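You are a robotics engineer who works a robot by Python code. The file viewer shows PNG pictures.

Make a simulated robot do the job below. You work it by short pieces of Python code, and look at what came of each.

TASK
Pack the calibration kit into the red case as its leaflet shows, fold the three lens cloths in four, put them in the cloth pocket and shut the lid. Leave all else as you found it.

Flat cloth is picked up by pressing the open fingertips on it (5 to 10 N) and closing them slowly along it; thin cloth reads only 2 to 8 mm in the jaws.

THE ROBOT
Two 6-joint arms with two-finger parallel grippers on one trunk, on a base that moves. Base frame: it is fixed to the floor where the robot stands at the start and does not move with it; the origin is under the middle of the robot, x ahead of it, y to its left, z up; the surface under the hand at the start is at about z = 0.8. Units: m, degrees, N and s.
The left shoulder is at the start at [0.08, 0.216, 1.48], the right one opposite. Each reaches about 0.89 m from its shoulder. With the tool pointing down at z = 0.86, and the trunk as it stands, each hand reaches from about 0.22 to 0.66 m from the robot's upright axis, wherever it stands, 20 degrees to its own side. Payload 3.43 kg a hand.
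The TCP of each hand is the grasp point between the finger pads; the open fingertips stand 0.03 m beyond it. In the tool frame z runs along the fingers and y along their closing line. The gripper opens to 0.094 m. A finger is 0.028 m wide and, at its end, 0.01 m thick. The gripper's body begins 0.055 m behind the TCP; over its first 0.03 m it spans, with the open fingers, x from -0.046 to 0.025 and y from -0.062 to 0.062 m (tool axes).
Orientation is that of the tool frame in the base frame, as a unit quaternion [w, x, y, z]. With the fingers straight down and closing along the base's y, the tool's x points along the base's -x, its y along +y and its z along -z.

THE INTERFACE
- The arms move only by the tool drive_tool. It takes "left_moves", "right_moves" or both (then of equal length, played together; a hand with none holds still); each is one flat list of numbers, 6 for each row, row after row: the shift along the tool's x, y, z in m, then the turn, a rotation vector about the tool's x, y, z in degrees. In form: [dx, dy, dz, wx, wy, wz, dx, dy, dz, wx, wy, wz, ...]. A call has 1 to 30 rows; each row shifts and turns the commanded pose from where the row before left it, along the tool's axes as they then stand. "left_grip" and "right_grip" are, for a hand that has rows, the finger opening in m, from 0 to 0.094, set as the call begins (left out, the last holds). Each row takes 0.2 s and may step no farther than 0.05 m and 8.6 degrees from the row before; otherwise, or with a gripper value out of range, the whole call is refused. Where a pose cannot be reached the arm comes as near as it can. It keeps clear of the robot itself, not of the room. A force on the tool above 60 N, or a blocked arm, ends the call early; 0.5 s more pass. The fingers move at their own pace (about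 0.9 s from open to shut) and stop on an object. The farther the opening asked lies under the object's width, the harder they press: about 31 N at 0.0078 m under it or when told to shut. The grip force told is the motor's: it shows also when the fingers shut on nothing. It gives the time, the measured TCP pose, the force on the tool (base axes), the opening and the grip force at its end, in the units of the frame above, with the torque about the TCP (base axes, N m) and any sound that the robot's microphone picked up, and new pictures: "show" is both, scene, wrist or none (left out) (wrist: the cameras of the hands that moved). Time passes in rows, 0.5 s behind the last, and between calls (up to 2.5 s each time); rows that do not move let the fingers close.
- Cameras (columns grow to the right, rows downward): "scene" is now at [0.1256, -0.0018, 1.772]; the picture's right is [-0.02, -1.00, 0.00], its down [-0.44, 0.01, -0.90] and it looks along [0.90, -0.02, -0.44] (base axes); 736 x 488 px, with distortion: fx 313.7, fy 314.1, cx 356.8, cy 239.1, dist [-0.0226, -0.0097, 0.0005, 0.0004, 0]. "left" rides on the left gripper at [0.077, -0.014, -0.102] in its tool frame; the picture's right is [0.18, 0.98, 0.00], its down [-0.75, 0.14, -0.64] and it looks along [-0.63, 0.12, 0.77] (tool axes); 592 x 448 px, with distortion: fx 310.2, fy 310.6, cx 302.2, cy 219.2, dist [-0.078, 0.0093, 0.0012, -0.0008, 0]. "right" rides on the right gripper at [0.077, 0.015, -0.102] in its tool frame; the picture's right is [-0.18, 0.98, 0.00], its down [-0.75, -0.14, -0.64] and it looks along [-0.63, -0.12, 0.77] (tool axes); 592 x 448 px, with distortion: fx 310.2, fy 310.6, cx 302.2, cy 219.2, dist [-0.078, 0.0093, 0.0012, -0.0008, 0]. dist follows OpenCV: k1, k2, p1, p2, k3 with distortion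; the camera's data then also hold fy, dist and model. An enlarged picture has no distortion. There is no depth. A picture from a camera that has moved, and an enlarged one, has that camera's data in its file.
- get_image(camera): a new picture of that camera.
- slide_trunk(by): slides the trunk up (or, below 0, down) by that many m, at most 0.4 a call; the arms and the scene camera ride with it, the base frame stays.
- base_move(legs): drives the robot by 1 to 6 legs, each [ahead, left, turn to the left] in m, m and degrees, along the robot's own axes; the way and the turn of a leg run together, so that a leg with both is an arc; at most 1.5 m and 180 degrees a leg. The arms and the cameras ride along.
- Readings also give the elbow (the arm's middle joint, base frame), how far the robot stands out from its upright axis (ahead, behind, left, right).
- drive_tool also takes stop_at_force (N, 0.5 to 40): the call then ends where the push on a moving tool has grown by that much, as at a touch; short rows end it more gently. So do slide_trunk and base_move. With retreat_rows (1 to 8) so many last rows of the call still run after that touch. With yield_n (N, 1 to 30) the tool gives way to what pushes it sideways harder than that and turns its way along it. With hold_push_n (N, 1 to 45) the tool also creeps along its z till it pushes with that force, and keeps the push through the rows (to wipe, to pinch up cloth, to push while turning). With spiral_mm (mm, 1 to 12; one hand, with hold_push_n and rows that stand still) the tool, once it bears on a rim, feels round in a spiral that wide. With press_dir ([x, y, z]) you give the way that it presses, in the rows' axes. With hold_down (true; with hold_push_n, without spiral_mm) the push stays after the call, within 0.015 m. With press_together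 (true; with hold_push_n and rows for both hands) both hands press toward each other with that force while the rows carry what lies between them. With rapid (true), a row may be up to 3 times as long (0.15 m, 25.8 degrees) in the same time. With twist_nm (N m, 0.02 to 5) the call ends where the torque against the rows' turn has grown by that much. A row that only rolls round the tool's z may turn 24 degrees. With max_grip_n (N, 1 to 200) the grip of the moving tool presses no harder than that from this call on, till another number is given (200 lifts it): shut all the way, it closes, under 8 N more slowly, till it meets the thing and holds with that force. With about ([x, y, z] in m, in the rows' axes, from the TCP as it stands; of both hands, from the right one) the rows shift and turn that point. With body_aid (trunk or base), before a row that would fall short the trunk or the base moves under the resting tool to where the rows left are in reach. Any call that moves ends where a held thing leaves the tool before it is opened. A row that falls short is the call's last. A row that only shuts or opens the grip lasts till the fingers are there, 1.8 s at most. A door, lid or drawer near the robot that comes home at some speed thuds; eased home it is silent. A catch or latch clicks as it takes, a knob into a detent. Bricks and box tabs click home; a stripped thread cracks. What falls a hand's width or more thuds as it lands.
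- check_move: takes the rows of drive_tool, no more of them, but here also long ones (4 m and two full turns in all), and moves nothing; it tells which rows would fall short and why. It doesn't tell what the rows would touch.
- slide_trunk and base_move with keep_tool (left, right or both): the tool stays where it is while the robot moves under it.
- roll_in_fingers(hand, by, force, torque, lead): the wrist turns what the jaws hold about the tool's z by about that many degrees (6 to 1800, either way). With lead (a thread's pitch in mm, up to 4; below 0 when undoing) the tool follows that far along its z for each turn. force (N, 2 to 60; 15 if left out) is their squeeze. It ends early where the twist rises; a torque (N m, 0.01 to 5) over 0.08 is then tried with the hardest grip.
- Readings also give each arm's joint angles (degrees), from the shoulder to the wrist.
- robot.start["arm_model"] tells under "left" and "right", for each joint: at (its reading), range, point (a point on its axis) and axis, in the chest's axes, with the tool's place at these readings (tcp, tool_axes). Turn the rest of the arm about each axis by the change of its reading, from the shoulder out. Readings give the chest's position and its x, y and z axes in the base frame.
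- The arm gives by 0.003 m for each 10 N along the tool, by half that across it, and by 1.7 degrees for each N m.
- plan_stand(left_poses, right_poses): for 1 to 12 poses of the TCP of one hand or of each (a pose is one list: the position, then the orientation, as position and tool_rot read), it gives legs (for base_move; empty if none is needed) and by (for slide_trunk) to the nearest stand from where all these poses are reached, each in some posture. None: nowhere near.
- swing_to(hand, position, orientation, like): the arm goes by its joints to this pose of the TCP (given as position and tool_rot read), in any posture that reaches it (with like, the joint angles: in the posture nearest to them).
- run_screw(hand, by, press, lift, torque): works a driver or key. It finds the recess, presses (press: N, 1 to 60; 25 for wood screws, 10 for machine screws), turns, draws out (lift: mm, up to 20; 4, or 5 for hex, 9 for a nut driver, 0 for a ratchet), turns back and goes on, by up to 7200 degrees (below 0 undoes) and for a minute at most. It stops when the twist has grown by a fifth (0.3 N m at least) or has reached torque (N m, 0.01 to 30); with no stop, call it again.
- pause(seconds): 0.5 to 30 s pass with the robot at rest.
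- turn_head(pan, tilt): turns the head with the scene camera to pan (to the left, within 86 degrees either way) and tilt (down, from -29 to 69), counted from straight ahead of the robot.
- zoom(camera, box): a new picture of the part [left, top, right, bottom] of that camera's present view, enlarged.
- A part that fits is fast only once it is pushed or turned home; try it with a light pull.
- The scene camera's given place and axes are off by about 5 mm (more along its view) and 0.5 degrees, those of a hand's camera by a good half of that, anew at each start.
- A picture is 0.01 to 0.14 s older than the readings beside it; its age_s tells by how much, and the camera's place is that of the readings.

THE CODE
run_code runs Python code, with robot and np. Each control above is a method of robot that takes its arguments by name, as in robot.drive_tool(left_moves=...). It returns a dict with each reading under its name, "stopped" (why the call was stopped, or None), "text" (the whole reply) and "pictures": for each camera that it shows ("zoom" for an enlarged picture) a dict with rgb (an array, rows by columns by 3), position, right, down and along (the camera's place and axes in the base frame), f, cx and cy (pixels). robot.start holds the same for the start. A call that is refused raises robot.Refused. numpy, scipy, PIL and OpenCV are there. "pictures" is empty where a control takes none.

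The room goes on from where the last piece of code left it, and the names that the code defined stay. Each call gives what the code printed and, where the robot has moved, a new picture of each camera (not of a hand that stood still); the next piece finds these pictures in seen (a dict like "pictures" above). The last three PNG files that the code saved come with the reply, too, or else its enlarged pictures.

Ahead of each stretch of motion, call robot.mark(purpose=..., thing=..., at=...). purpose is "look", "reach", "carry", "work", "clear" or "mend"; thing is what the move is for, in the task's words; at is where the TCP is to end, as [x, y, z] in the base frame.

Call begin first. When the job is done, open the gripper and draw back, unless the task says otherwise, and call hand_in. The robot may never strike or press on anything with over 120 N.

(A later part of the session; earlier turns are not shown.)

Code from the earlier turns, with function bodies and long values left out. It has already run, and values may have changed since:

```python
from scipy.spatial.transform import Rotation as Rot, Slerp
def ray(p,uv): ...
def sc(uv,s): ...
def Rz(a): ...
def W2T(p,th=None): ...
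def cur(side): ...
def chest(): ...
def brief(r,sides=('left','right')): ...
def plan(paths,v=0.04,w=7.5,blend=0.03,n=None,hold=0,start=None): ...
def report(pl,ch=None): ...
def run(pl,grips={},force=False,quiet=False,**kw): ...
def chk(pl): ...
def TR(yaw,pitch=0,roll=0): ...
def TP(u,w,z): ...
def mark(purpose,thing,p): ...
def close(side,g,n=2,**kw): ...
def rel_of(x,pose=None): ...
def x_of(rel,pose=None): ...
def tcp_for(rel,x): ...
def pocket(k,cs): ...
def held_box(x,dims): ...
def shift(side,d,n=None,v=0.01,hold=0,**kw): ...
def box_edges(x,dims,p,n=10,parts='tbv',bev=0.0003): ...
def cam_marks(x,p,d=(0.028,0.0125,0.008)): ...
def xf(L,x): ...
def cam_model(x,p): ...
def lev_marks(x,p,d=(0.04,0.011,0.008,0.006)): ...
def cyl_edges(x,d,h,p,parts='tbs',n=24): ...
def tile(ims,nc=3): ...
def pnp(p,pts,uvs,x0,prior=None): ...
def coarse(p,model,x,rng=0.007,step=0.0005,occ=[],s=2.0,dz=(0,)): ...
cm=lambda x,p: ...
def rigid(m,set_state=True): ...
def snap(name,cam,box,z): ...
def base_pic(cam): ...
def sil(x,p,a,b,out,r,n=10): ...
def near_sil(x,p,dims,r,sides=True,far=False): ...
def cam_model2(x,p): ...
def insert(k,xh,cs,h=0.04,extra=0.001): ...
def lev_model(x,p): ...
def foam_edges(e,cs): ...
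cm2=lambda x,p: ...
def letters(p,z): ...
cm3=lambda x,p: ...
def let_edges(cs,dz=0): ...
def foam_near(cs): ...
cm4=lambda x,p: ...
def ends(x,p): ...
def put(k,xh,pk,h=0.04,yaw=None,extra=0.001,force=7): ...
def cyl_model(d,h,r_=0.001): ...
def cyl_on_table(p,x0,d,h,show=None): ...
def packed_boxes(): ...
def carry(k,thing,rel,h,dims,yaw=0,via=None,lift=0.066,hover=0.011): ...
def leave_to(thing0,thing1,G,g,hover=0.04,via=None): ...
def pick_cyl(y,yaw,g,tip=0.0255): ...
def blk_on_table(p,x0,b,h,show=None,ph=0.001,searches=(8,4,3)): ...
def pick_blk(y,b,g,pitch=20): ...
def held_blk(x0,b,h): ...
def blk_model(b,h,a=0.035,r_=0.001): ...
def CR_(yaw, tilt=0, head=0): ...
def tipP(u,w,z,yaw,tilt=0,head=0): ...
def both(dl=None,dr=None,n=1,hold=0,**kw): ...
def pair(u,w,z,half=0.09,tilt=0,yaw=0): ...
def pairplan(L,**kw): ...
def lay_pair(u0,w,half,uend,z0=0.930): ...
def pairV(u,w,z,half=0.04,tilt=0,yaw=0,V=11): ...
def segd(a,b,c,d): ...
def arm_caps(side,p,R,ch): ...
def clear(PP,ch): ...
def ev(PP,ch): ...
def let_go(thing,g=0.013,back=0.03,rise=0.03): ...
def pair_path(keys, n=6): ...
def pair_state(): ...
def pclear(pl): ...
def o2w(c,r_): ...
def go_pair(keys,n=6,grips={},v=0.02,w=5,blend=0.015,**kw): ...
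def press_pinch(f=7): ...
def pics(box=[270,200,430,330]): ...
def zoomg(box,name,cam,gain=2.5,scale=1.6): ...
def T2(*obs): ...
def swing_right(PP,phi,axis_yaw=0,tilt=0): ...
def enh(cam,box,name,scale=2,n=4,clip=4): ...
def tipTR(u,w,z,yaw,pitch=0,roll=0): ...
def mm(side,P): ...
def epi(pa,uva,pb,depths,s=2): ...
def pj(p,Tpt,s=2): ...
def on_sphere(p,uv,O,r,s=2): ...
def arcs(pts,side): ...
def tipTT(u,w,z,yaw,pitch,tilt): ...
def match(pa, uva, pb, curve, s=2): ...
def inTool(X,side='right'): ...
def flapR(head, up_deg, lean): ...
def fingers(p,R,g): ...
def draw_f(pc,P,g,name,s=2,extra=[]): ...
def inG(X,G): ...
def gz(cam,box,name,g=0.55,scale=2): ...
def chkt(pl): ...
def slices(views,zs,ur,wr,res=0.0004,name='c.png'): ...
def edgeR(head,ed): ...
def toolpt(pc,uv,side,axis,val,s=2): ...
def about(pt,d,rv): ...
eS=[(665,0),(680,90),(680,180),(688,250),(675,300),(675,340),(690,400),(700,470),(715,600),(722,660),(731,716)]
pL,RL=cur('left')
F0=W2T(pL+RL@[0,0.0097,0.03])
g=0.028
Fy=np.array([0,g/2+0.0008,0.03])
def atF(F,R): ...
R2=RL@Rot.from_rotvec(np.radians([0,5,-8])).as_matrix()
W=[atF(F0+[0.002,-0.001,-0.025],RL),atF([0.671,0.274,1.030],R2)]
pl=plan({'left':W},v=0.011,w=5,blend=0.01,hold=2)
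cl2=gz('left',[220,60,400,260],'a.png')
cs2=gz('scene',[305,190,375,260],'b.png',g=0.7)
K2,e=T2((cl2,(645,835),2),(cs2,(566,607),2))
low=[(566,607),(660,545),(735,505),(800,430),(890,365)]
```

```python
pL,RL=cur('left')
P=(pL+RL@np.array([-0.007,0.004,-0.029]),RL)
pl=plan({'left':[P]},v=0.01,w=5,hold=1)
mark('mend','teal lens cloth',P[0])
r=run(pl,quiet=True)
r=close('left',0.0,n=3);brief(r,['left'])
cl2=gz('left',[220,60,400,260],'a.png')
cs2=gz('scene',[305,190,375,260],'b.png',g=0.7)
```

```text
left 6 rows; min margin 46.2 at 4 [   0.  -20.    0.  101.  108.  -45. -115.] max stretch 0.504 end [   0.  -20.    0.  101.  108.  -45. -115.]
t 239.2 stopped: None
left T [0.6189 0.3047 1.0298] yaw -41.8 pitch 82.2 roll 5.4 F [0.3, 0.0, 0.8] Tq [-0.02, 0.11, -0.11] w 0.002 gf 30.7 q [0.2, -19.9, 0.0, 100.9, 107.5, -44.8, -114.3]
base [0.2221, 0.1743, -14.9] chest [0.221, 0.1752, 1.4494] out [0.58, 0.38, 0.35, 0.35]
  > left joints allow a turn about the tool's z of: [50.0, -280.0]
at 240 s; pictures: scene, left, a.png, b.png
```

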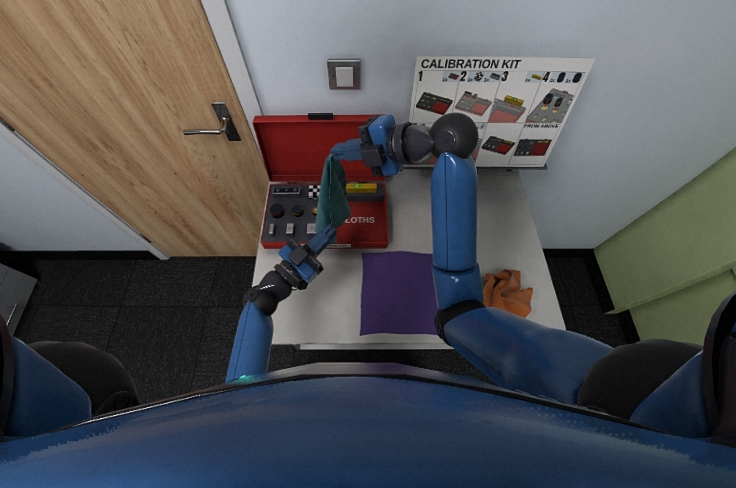

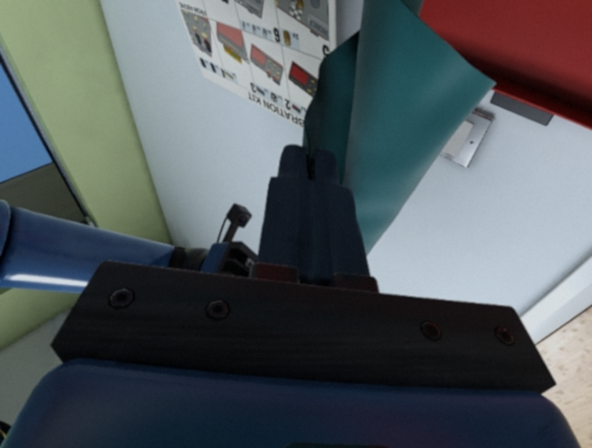

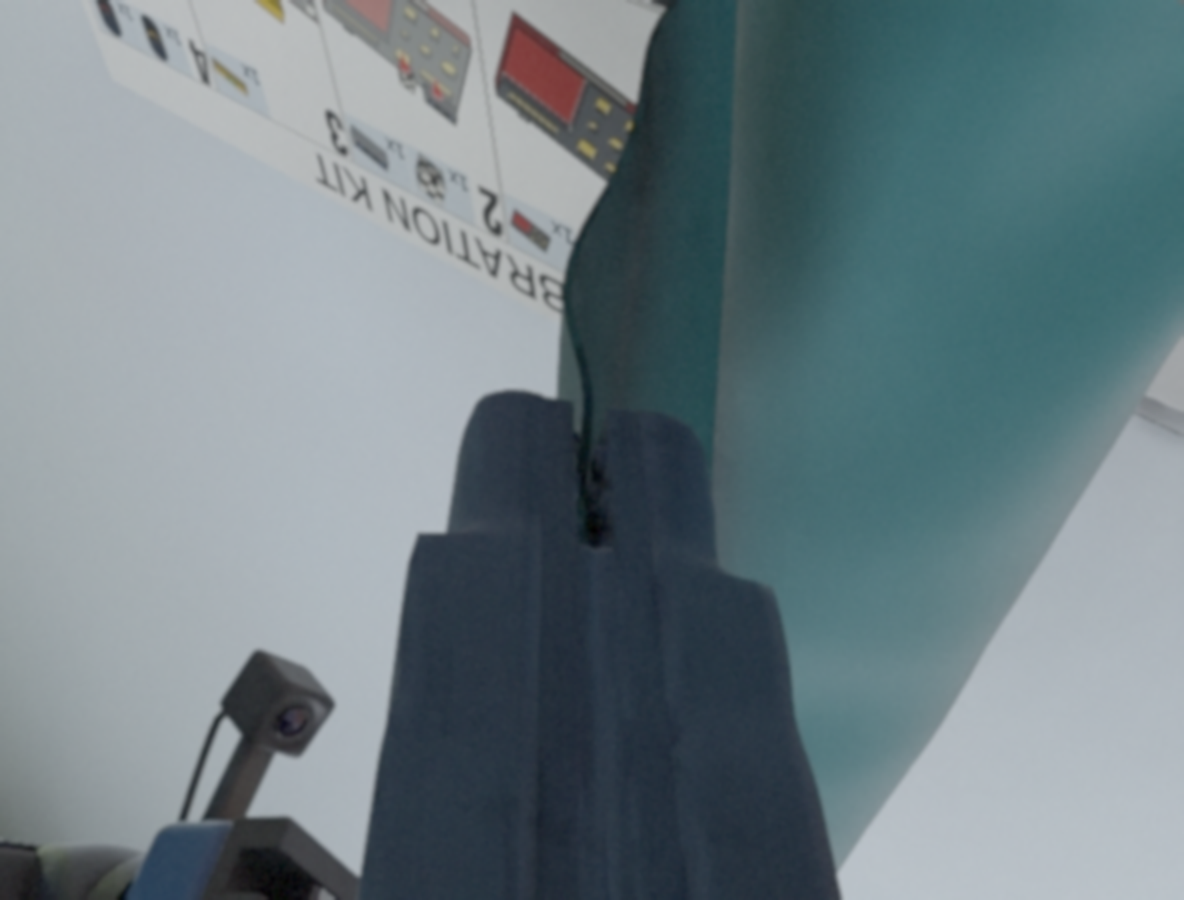

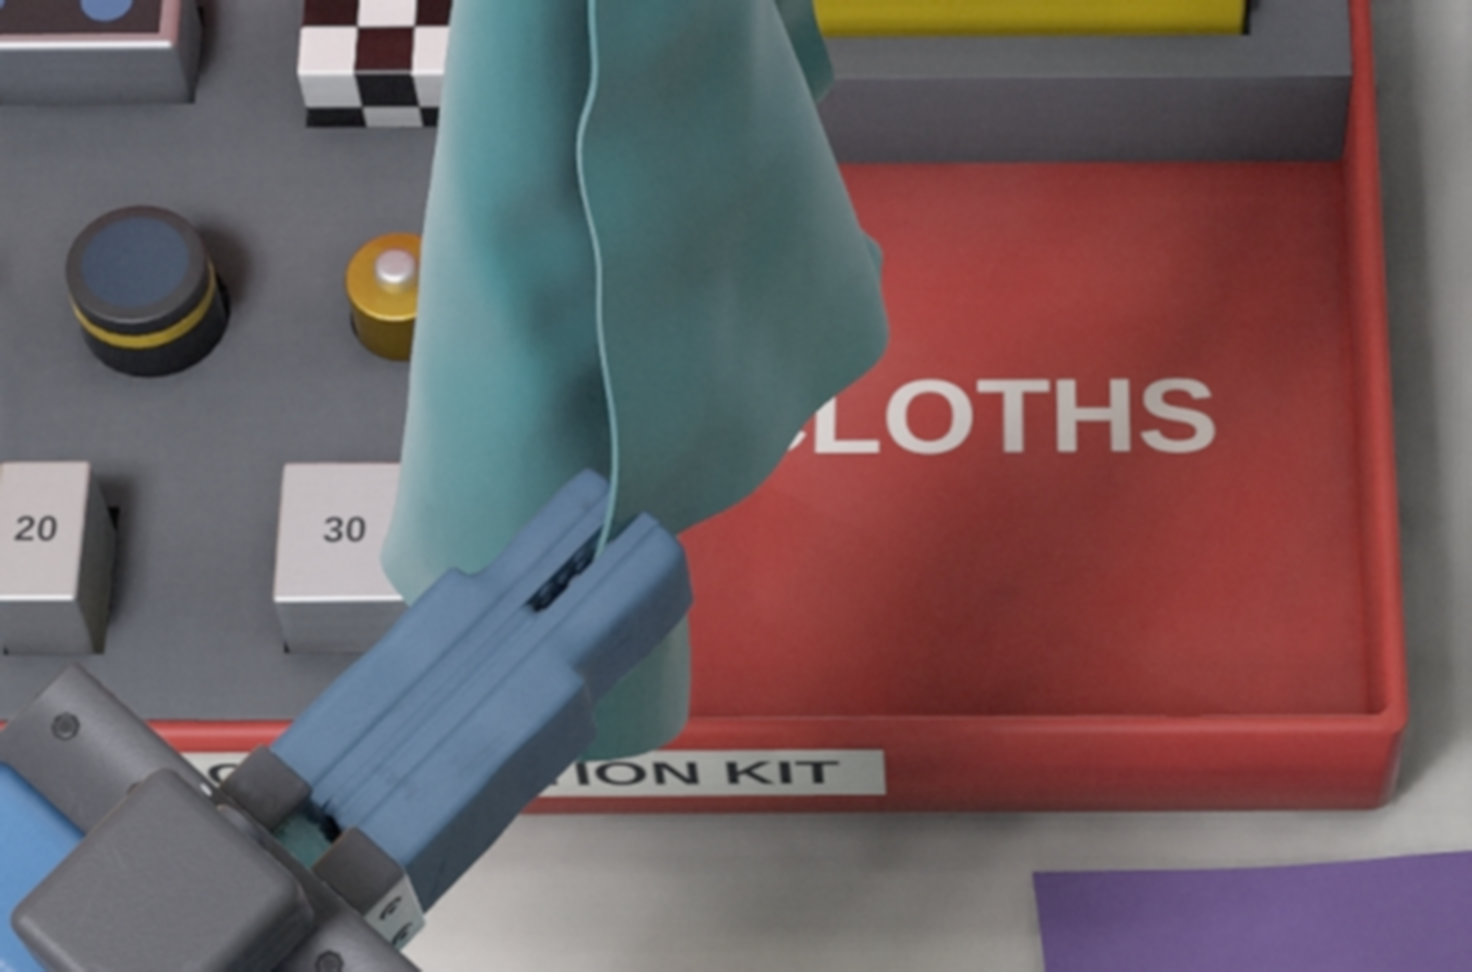

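```python
ch=chest()
print('hang')
for u,z in((0.48,1.06),(0.52,1.06),(0.56,1.07),(0.60,1.08)):
    print((u,z),[((t,V),ev(pairV(u,0.365,z,0.108,t,0,V),ch)) for t in(10,25,40) for V in(15,35,50)])
print('mid')
for u,z in((0.62,0.97),(0.68,0.93),(0.55,0.88),(0.50,0.815),(0.54,0.815)):
    print((u,z),[((t,V),ev(pairV(u,0.365,z,0.108,t,0,V),ch)) for t in(10,25,40) for V in(5,20)])
print('fold2')
for u in(0.53,0.56,0.58,0.60):
    print(u,[(w,ev(pairV(u,w,0.801,0.041,0,90,7.5),ch)) for w in(0.36,0.385)])
```

```text
hang
(0.48, 1.06) [((10, 15), '-15/0.31/197'), ((10, 35), '-19/0.33/223'), ((10, 50), '-21/0.38/244'), ((25, 15), '-4/0.29/180'), ((25, 35), '-10/0.31/203'), ((25, 50), '-15/0.37/227'), ((40, 15), '-3/0.30/129'), ((40, 35), '-2/0.31/174'), ((40, 50), '-10/0.37/207')]
(0.52, 1.06) [((10, 15), '-14/0.34/207'), ((10, 35), '-16/0.35/248'), ((10, 50), '-17/0.40/269'), ((25, 15), '1/0.31/207'), ((25, 35), '-6/0.33/236'), ((25, 50), '-11/0.39/258'), ((40, 15), '-0/0.31/174'), ((40, 35), '4/0.33/219'), ((40, 50), '-5/0.39/244')]
(0.56, 1.07) [((10, 15), '-15/0.36/207'), ((10, 35), '-15/0.38/268'), ((10, 50), '-14/0.42/291'), ((25, 15), '2/0.33/207'), ((25, 35), '-4/0.35/261'), ((25, 50), '-7/0.41/284'), ((40, 15), '2/0.32/204'), ((40, 35), '7/0.34/253'), ((40, 50), '-0/0.40/276')]
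(0.6, 1.08) [((10, 15), '-15/0.39/207'), ((10, 35), '-13/0.40/282'), ((10, 50), '-12/0.45/310'), ((25, 15), '1/0.36/207'), ((25, 35), '-3/0.37/282'), ((25, 50), '-5/0.43/306'), ((40, 15), '6/0.34/207'), ((40, 35), '9/0.36/279'), ((40, 50), '3/0.42/301')]
mid
(0.62, 0.97) [((10, 5), '7/0.47/152'), ((10, 20), '5/0.46/229'), ((25, 5), '23/0.44/152'), ((25, 20), '19/0.43/229'), ((40, 5), '21/0.44/152'), ((40, 20), '26/0.42/229')]
(0.68, 0.93) [((10, 5), '16/0.54/152'), ((10, 20), '14/0.52/229'), ((25, 5), '32/0.51/152'), ((25, 20), '28/0.49/229'), ((40, 5), '35/0.50/152'), ((40, 20), '41/0.48/229')]
(0.55, 0.88) [((10, 5), '23/0.48/152'), ((10, 20), '18/0.47/229'), ((25, 5), '29/0.47/152'), ((25, 20), '32/0.46/229'), ((40, 5), '30/0.48/152'), ((40, 20), '31/0.46/223')]
(0.5, 0.815) [((10, 5), '36/0.51/152'), ((10, 20), '28/0.50/229'), ((25, 5), '37/0.50/152'), ((25, 20), '35/0.49/225'), ((40, 5), '31/0.52/146'), ((40, 20), '13/0.51/193')]
(0.54, 0.815) [((10, 5), '35/0.53/152'), ((10, 20), '29/0.52/229'), ((25, 5), '40/0.52/152'), ((25, 20), '41/0.51/229'), ((40, 5), '37/0.53/152'), ((40, 20), '21/0.52/225')]
fold2
0.53 [(0.36, '33/0.65/19'), (0.385, '36/0.66/23')]
0.56 [(0.36, '33/0.66/18'), (0.385, '25/0.68/24')]
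0.58 [(0.36, '27/0.68/20'), (0.385, '11/0.69/29')]
0.6 [(0.36, '11/0.69/25'), (0.385, '11/0.70/26')]
at 240 s; pictures: none, as the robot has not moved
```

```python
PP=pairV(0.635,0.362,1.105,0.108,32,0,15)
L=[tipTR(0.625,0.36,1.06,-55,72),tipTT(0.63,0.43,1.10,-80,38,22),PP[0]]
Rm=TR(66,52)@Rz(-25)
Rr=[(TP(0.665,0.265,1.175)-0.03*Rm[:,2],Rm),PP[1]]
pl=plan({'left':L,'right':Rr},v=0.022,w=6.5,hold=3)
pclear(pl);report(pl);chk(pl)
for (a,Ra),(b,Rb) in list(zip(pl['left'],pl['right']))[:-3]:
    print(W2T(a+0.03*Ra[:,2]).round(3),W2T(b+0.03*Rb[:,2]).round(3),round(np.linalg.norm(a+Ra@[-0.014,0,0.02]-b-Rb@[-0.014,0,0.018]),3))
```

```text
arm clearance 0.207 wr-wr row 15
left 19 rows; min margin 3.8 at 12 [  22.    2.    0.  132.   40. -111.  -90.] max stretch 0.478 end [  19.    0.    0.  137.   26. -110.  -98.]
right 19 rows; min margin 13.4 at 13 [ -29.    8.    0.  131.    6. -102.  -61.] max stretch 0.406 end [ -34.    6.    0.  130.   -4. -102.  -62.]
every row is in reach
[0.639 0.294 1.036] [0.707 0.269 1.216] 0.19
[0.636 0.311 1.042] [0.703 0.269 1.212] 0.183
[0.632 0.328 1.048] [0.698 0.268 1.207] 0.178
[0.628 0.346 1.055] [0.693 0.268 1.202] 0.176
[0.626 0.362 1.062] [0.689 0.267 1.198] 0.175
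[0.626 0.374 1.068] [0.684 0.267 1.193] 0.172
[0.626 0.384 1.074] [0.679 0.266 1.188] 0.17
[0.627 0.395 1.08 ] [0.674 0.266 1.184] 0.169
[0.628 0.405 1.086] [0.669 0.265 1.179] 0.17
[0.629 0.416 1.092] [0.662 0.264 1.167] 0.168
[0.63  0.427 1.098] [0.657 0.262 1.155] 0.169
[0.631 0.437 1.101] [0.652 0.261 1.143] 0.172
[0.632 0.447 1.102] [0.647 0.259 1.132] 0.177
[0.633 0.456 1.103] [0.642 0.257 1.121] 0.183
[0.634 0.466 1.104] [0.637 0.255 1.11 ] 0.191
[0.635 0.47  1.105] [0.635 0.254 1.105] 0.195
at 240 s; pictures: scene
```

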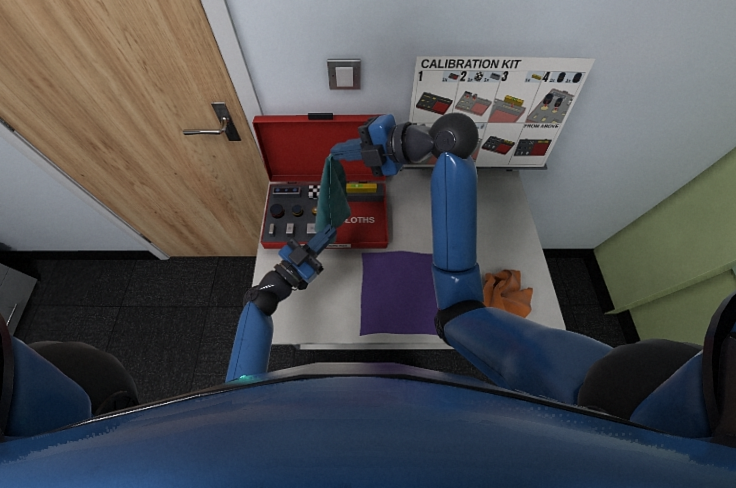

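```python
mark('mend','teal lens cloth',PP[1][0])
r=run(pl)
cs2=gz('scene',[240,190,400,300],'a.png',g=0.7)
```

```text
left 19 rows; min margin 3.8 at 12 [  22.    2.    0.  132.   40. -111.  -90.] max stretch 0.478 end [  19.    0.    0.  137.   26. -110.  -98.]
right 19 rows; min margin 13.4 at 13 [ -29.    8.    0.  131.    6. -102.  -61.] max stretch 0.406 end [ -34.    6.    0.  130.   -4. -102.  -62.]
t 243.9 stopped: None
left T [0.6193 0.4785 1.129 ] yaw -89.7 pitch 13.0 roll 31.8 F [-0.2, -1.1, 1.0] Tq [0.12, 0.17, -0.18] w 0.002 gf 31.1 q [18.8, 0.4, 0.0, 137.3, 25.9, -109.7, -97.9]
right T [0.6199 0.2459 1.1295] yaw 90.0 pitch 12.4 roll -32.3 F [2.4, -0.5, -1.5] Tq [0.29, 0.43, 0.12] w 0.0018 gf 31.1 q [-34.6, 6.2, 0.0, 130.1, -4.8, -101.4, -62.2]
base [0.2221, 0.1743, -14.9] chest [0.2212, 0.1753, 1.4494] out [0.48, 0.38, 0.38, 0.35]
  > left joints allow a turn about the tool's z of: [70.0, -270.0]
  > right joints allow a turn about the tool's z of: [230.0, -110.0]
at 244 s; pictures: scene, right, left, a.png
```

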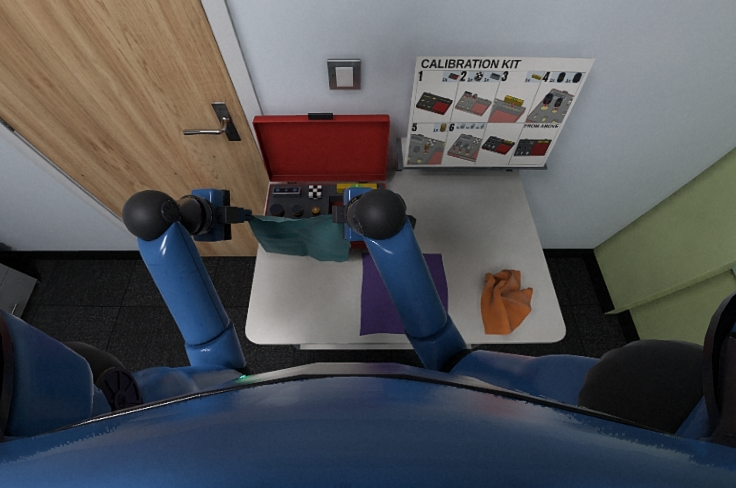

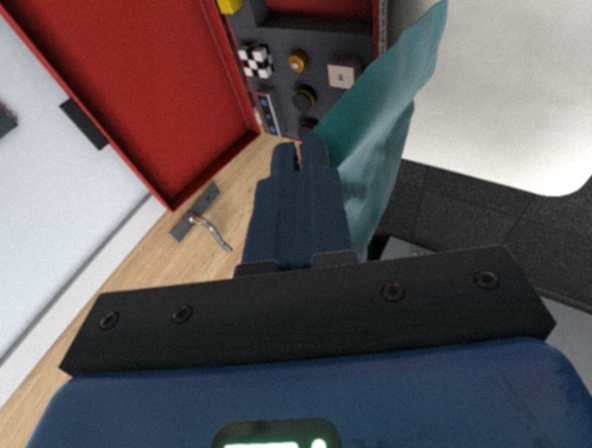

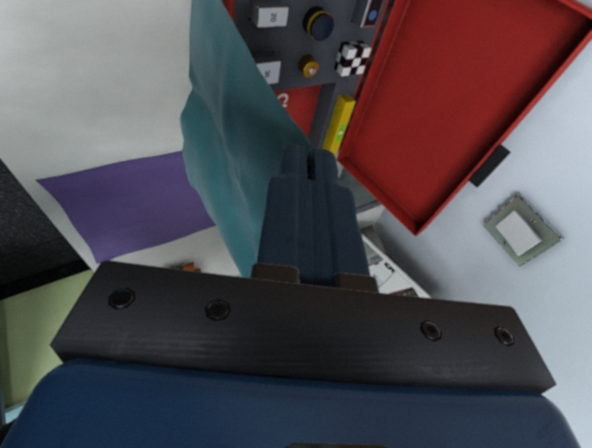

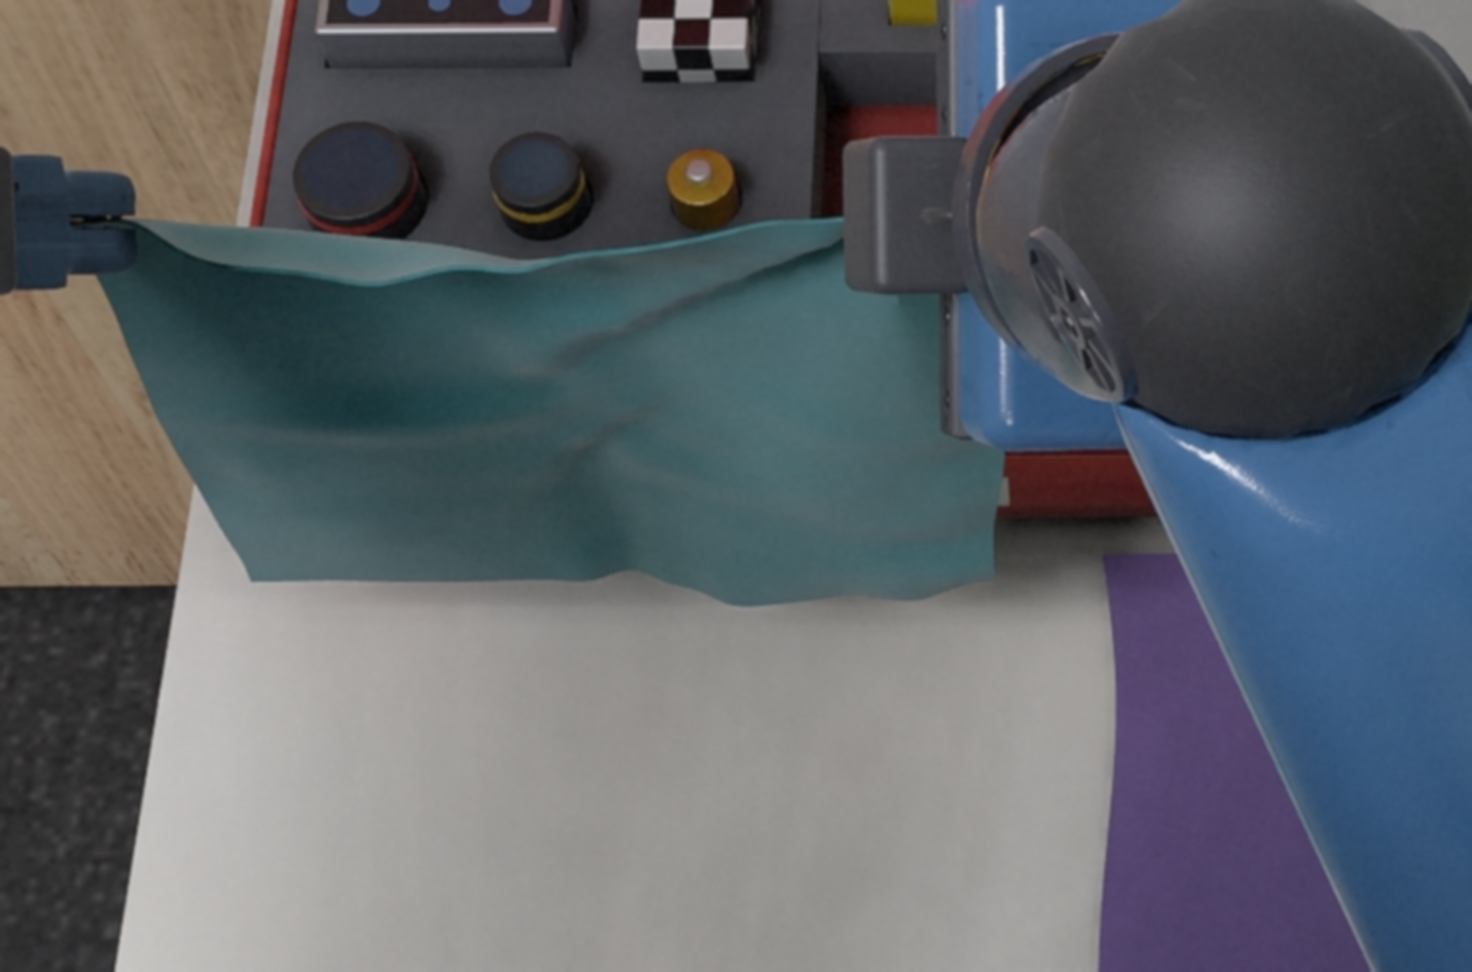

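```python
keys=[(0.63,0.362,1.056,0.110,28,0,13),(0.578,0.362,1.014,0.110,25,0,11),(0.505,0.362,0.96,0.110,21,0,9),(0.458,0.362,0.927,0.110,17,0,8)]
pl=pairplan(pair_path([pair_state()]+keys,6),v=0.017,w=5,blend=0.015,hold=1);pclear(pl);report(pl);chk(pl)
```

```text
arm clearance 0.173 fo-wr row 16
left 18 rows; min margin 6.4 at 0 [  18.   -0.    0.  137.   25. -109.  -98.] max stretch 0.341 end [  24.  -33.    0.  134.   14.  -89. -114.]
right 18 rows; min margin 14.3 at 0 [ -34.    6.    0.  129.   -4. -101.  -62.] max stretch 0.392 end [-56. -16.   0. 123.  -9. -91. -37.]
left hand would fall short: row 13, 14, 15, 16, 17 (row 13: the arm would meet the robot's body; short by 0.008 m and 0.0 degrees; no clear posture reaches the last pose from here; it does with the base 0.071 m ahead and 0.071 to the left; it does with the tool turned by [4.0, 14.0, -2.0] degrees about the base axes; with body_aid the robot looks for a place from which the rows are in reach)
at 246 s; pictures: scene
```

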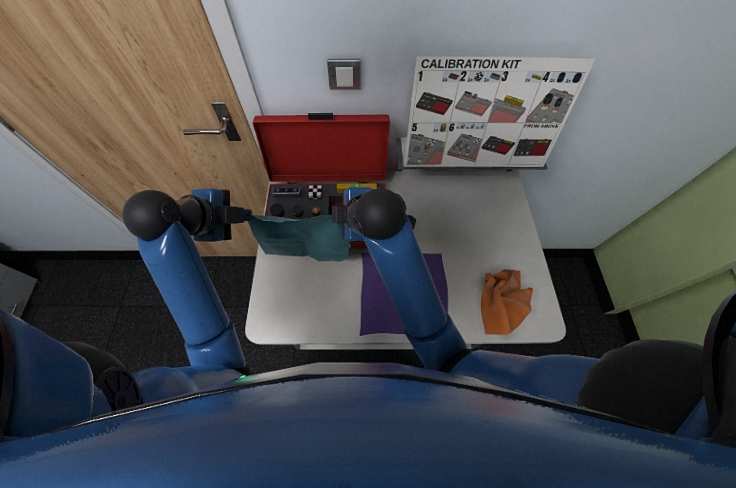

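```python
for ue,t,V in((0.47,8,3),(0.475,8,0),(0.48,9,3),(0.485,10,0)):
    keys=[(0.638,0.358,1.056,0.110,26,0,10),(0.59,0.358,1.014,0.110,21,0,6),(0.522,0.358,0.96,0.110,14,0,V+1),(ue,0.358,0.925,0.110,t,0,V)]
    pl=pairplan(pair_path([pair_state()]+keys,6),v=0.017,w=5,blend=0.015,hold=1);pclear(pl);report(pl);print(chkt(pl)[:150])
```

```text
arm clearance 0.145 wr-wr row 15
left 17 rows; min margin 6.1 at 0 [  18.   -0.    0.  136.   24. -109.  -98.] max stretch 0.350 end [  12.  -26.    0.  131.    5.  -99. -101.]
right 17 rows; min margin 12.0 at 7 [ -41.    0.    0.  121.   -8. -103.  -53.] max stretch 0.414 end [ -50.   -9.    0.  118.   -4. -102.  -41.]
every row is in reach
arm clearance 0.128 wr-wr row 15
left 17 rows; min margin 6.1 at 0 [  18.   -0.    0.  136.   24. -109.  -98.] max stretch 0.351 end [  8. -25.   0. 131.   1. -98. -98.]
right 17 rows; min margin 10.2 at 12 [ -48.   -4.    0.  118.   -9. -105.  -45.] max stretch 0.423 end [ -51.   -7.    0.  116.   -6. -105.  -41.]
every row is in reach
arm clearance 0.145 wr-wr row 15
left 17 rows; min margin 6.1 at 0 [  18.   -0.    0.  136.   24. -109.  -98.] max stretch 0.354 end [  11.  -25.    0.  131.    5.  -98. -101.]
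right 17 rows; min margin 12.0 at 7 [ -41.    1.    0.  121.   -9. -103.  -54.] max stretch 0.418 end [ -49.   -8.    0.  118.   -5. -101.  -42.]
every row is in reach
arm clearance 0.128 wr-wr row 15
left 17 rows; min margin 6.1 at 0 [  18.   -0.    0.  136.   24. -109.  -98.] max stretch 0.353 end [  8. -25.   0. 131.   1. -96. -97.]
right 17 rows; min margin 10.4 at 11 [ -47.   -3.    0.  119.  -10. -105.  -47.] max stretch 0.425 end [ -51.   -6.    0.  116.   -8. -103.  -42.]
every row is in reach
at 246 s; pictures: scene
```

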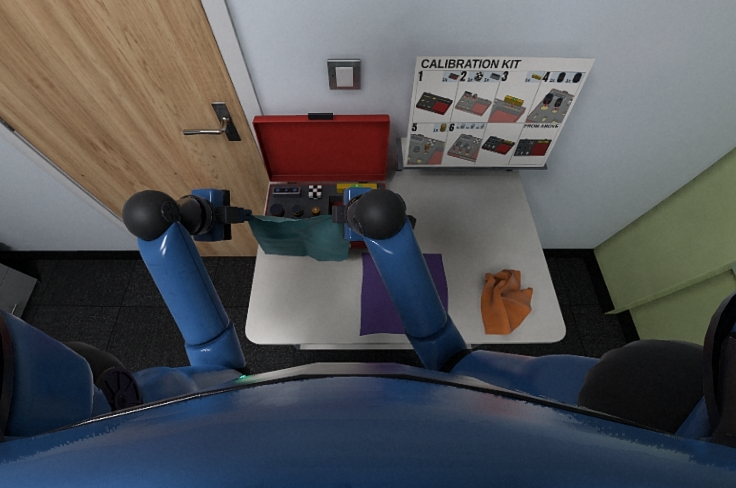

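```python
keys=[(0.638,0.362,1.058,0.1105,26,0,10),(0.59,0.362,1.016,0.1115,21,0,6),(0.522,0.362,0.962,0.112,14,0,4),(0.47,0.362,0.925,0.112,8,0,3)]
pl=pairplan(pair_path([pair_state()]+keys,6),v=0.017,w=5,blend=0.015,hold=1);print(chkt(pl)[:150])
mark('work','teal lens cloth',pl['right'][-1][0])
r=run(pl)
cs2=gz('scene',[230,230,390,340],'a.png',g=0.7)
```

```text
every row is in reach
left 17 rows; min margin 6.0 at 0 [  18.   -0.    0.  136.   24. -109.  -98.] max stretch 0.351 end [  13.  -25.    0.  131.    5.  -99. -103.]
right 17 rows; min margin 11.6 at 7 [ -41.    0.    0.  121.   -9. -103.  -53.] max stretch 0.416 end [ -50.   -8.    0.  118.   -4. -102.  -41.]
t 249.6 stopped: None
left T [0.4668 0.4748 0.9543] yaw -90.2 pitch 3.0 roll 8.7 F [1.3, 0.4, 0.3] Tq [-0.07, 0.35, -0.02] w 0.002 gf 31.2 q [13.3, -25.6, 0.0, 131.3, 5.0, -97.9, -102.8]
right T [0.4655 0.2484 0.9541] yaw 90.2 pitch 2.9 roll -8.1 F [2.8, -0.4, -0.4] Tq [0.26, 0.49, -0.03] w 0.0018 gf 31.5 q [-50.4, -8.3, 0.0, 117.9, -4.3, -102.2, -41.2]
base [0.2221, 0.1743, -14.9] chest [0.2206, 0.1752, 1.4494] out [0.34, 0.38, 0.36, 0.35]
  > left joints allow a turn about the tool's z of: [70.0, -270.0]
  > right joints allow a turn about the tool's z of: [210.0, -130.0]
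at 250 s; pictures: scene, right, left, a.png
```

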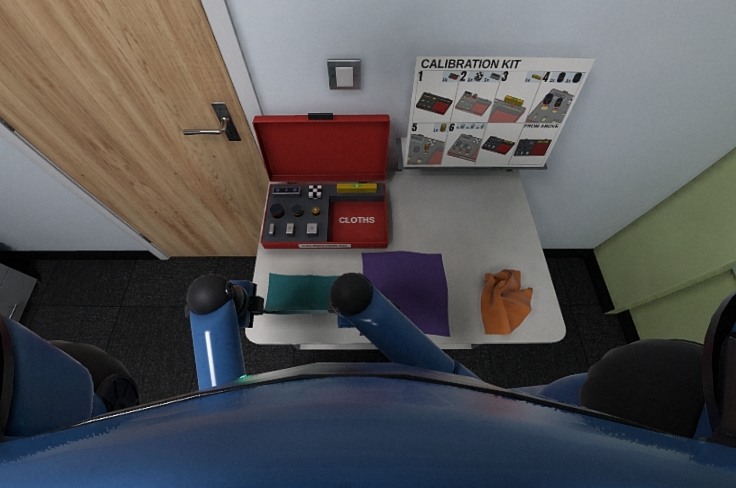

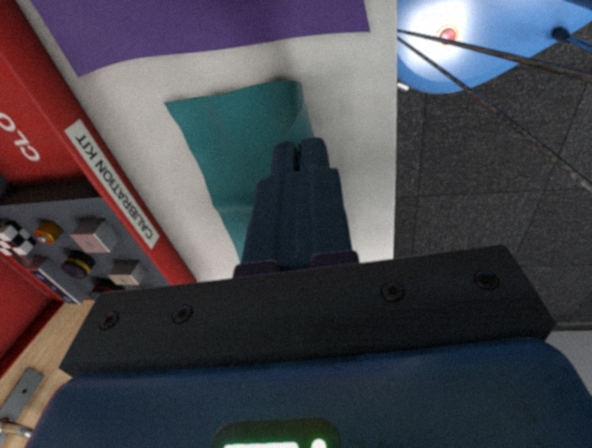

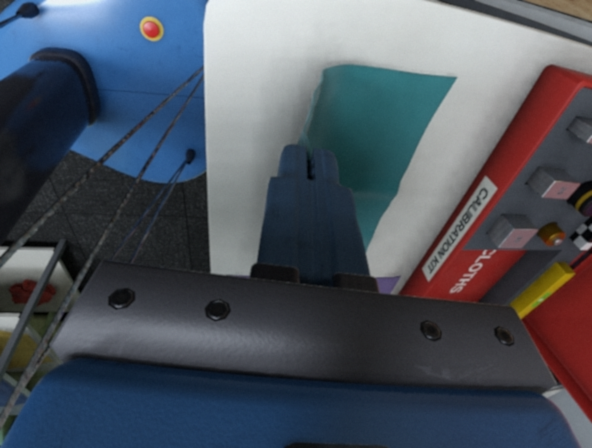

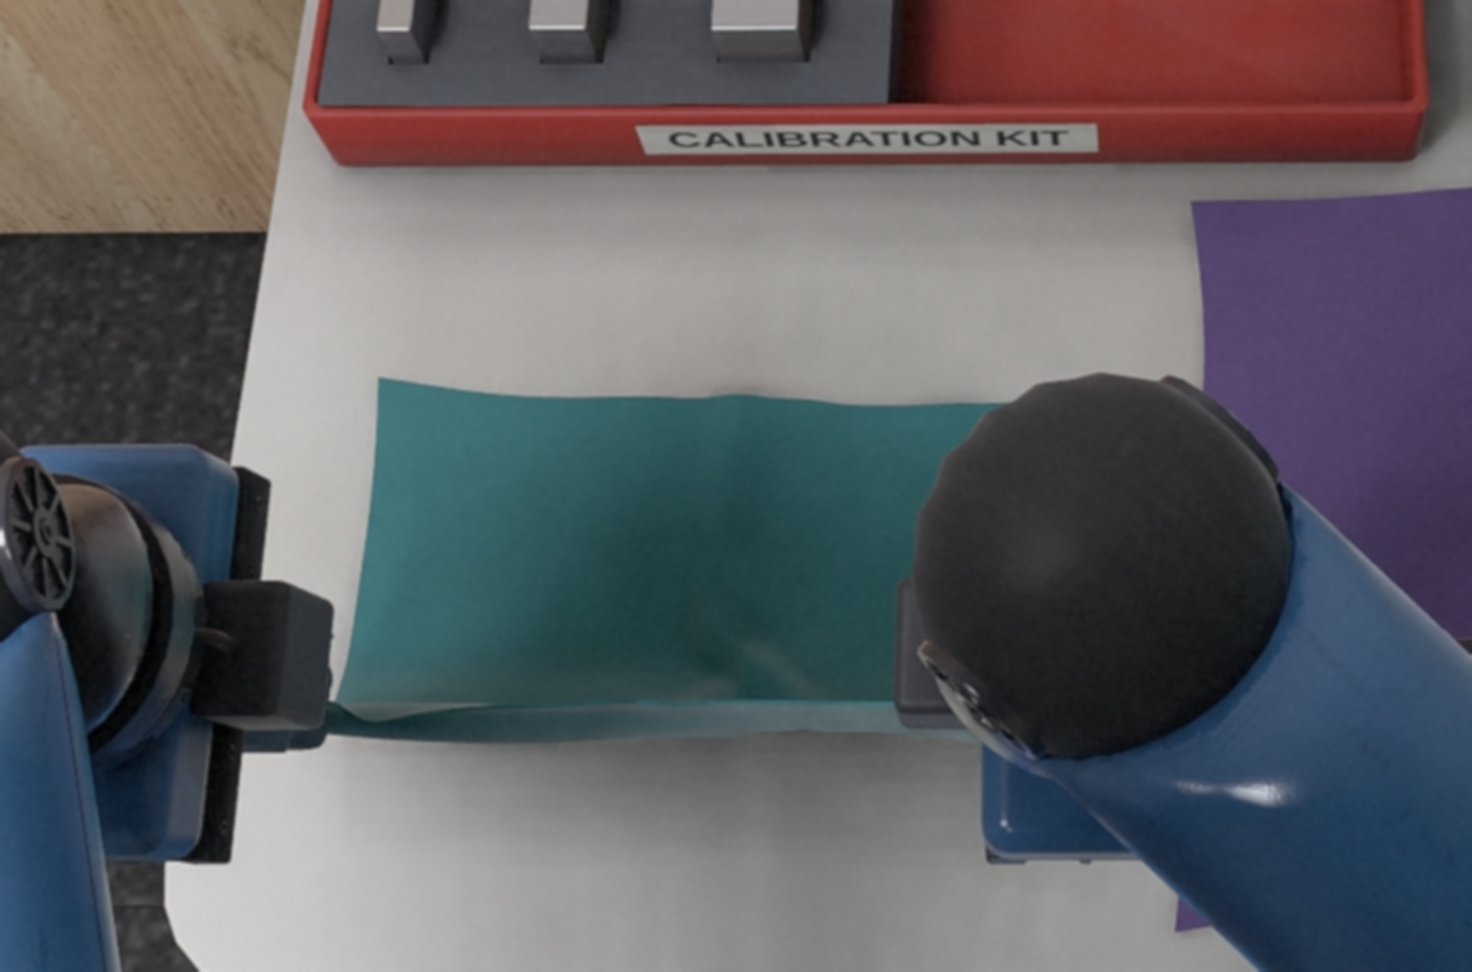

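```python
def onZ(pc,uv,z=0.802,s=2):
    v=ray(pc,sc(uv,s))[0];return W2T(pc['position']+v*(z-pc['position'][2])/v[2]).round(4)
cl2=gz('left',[280,40,480,200],'a.png');cr2=gz('right',[140,50,340,200],'b.png')
print('K3 scene',onZ(cs2,(379,378)),[onZ(cs2,q) for q in((520,396),(700,398),(870,405),(1000,403))])
```

```text
K3 scene [0.6177 0.4967 0.802 ] [array([0.6109, 0.4473, 0.802 ]), array([0.61  , 0.3853, 0.802 ]), array([0.6072, 0.3268, 0.802 ]), array([0.6078, 0.2823, 0.802 ])]
at 250 s; pictures: a.png, b.png
```

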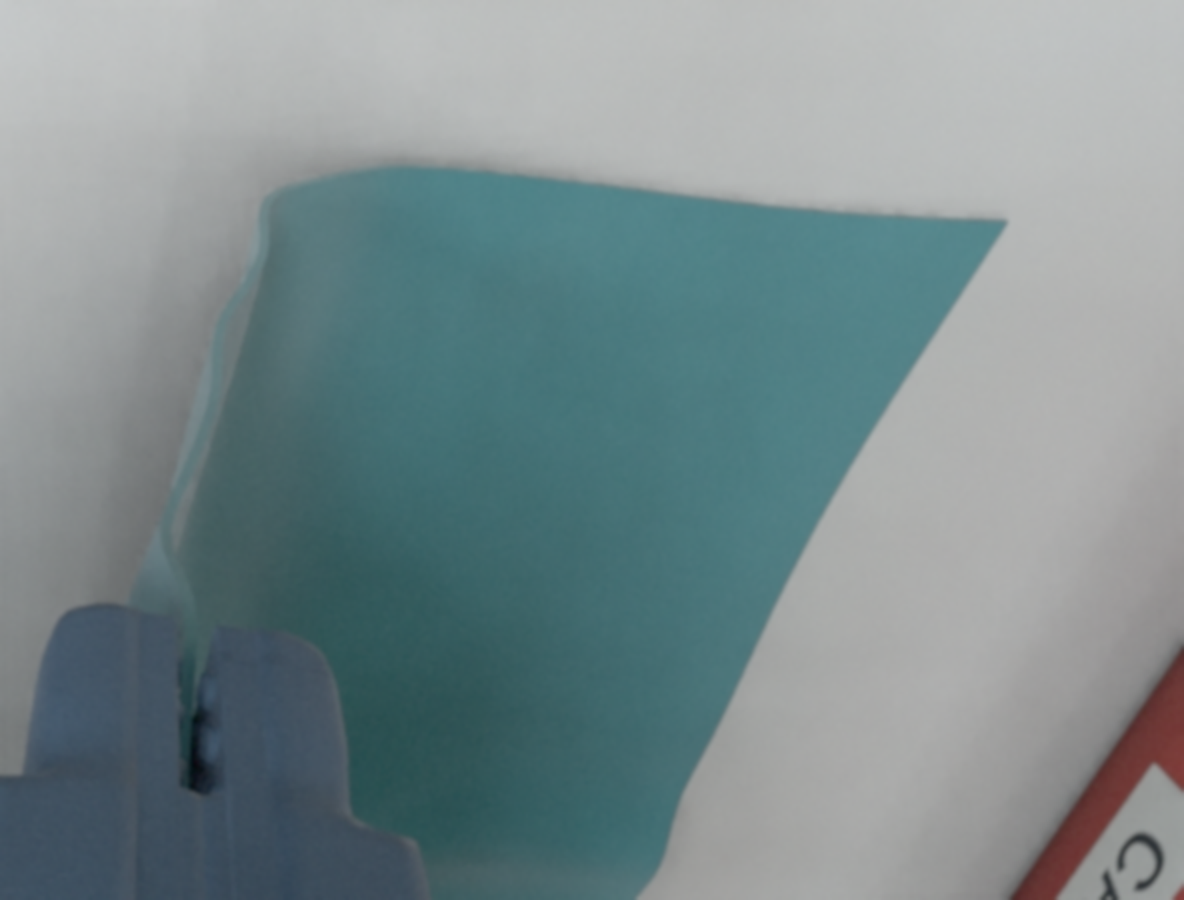

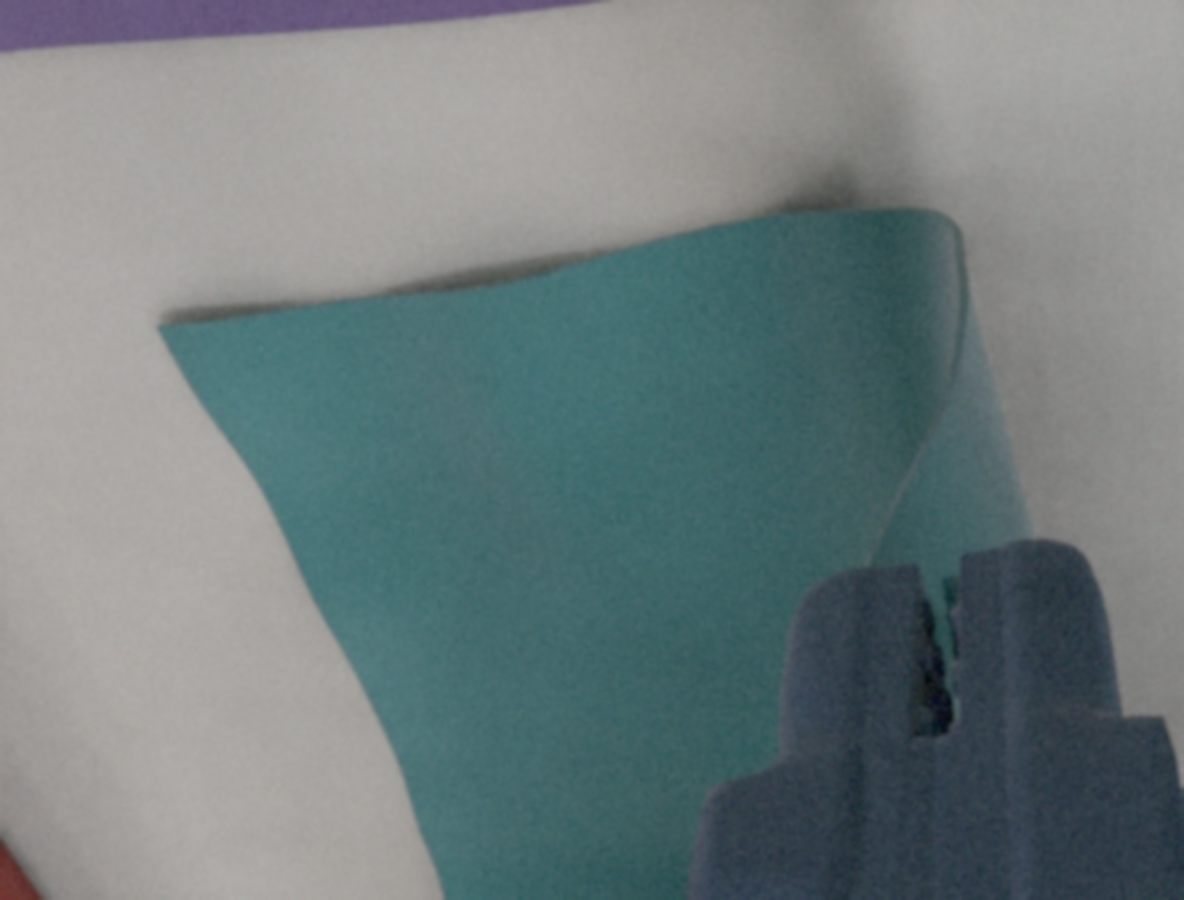

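```python
K3=onZ(cl2,(1007,221));K4=onZ(cr2,(160,326),0.803);print(K3,K4,np.linalg.norm(K3-K4))
print('left side',[onZ(cl2,q) for q in((770,206),(560,178),(400,166))])
print('right side',[onZ(cr2,q) for q in((380,295),(600,258),(790,213))])
print('far edge',[onZ(cr2,q) for q in((260,480),(385,730),(440,880))],[onZ(cl2,q) for q in((860,460),(690,785))])
print(toolpt(cr2,(948,580),'right',1,0.0),toolpt(cl2,(187,780),'left',1,0.0))
```

```text
[0.6182 0.4982 0.802 ] [0.6125 0.2509 0.803 ] 0.24736770201463243
left side [array([0.5785, 0.4951, 0.802 ]), array([0.5443, 0.4945, 0.802 ]), array([0.52  , 0.4929, 0.802 ])]
right side [array([0.5758, 0.2512, 0.802 ]), array([0.5403, 0.2504, 0.802 ]), array([0.511 , 0.2479, 0.802 ])]
far edge [array([0.6091, 0.2774, 0.802 ]), array([0.6085, 0.3269, 0.802 ]), array([0.6122, 0.3623, 0.802 ])] [array([0.6133, 0.4584, 0.802 ]), array([0.6112, 0.3898, 0.802 ])]
[0.0106 0.     0.0333] [0.0064 0.     0.0161]
at 250 s; pictures: none, as the robot has not moved
```

```python
keys=[(0.515,0.366,0.915,0.1125,8,0.3,3),(0.562,0.372,0.888,0.113,3,1,3),(0.591,0.376,0.846,0.113,-5,1.6,3),(0.601,0.3765,0.8145,0.113,-12,1.9,3)]
pl=pairplan(pair_path([pair_state()]+keys,6),v=0.016,w=5,blend=0.015,hold=1);print(chkt(pl)[:150])
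mark('work','teal lens cloth',pl['right'][-1][0])
r=run(pl)
cs2=gz('scene',[230,230,390,340],'a.png',g=0.7)
```

```text
every row is in reach
left 15 rows; min margin 14.0 at 8 [  10.   -4.    0.  104.    3. -101.  -98.] max stretch 0.571 end [   9.    8.    0.   79.    2. -100.  -97.]
right 15 rows; min margin 13.3 at 0 [ -49.   -8.    0.  117.   -4. -102.  -42.] max stretch 0.623 end [-31.  21.   0.  61.   8. -91. -61.]
t 253.2 stopped: None
left T [0.6023 0.4911 0.8436] yaw -88.0 pitch 3.4 roll -12.0 F [-0.3, -2.3, -0.2] Tq [-0.03, 0.11, -0.09] w 0.002 gf 30.7 q [9.1, 7.8, 0.0, 79.6, 2.0, -99.7, -96.6]
right T [0.6109 0.2614 0.8448] yaw 91.6 pitch 3.0 roll 11.6 F [-0.3, 0.4, 0.0] Tq [0.24, -0.07, -0.13] w 0.0018 gf 31.7 q [-30.9, 20.3, 0.0, 62.4, 8.3, -91.4, -60.9]
base [0.2221, 0.1743, -14.9] chest [0.2203, 0.1753, 1.4494] out [0.54, 0.38, 0.38, 0.35]
  > left joints allow a turn about the tool's z of: [70.0, -260.0]
  > right joints allow a turn about the tool's z of: [230.0, -110.0]
at 253 s; pictures: scene, right, left, a.png
```

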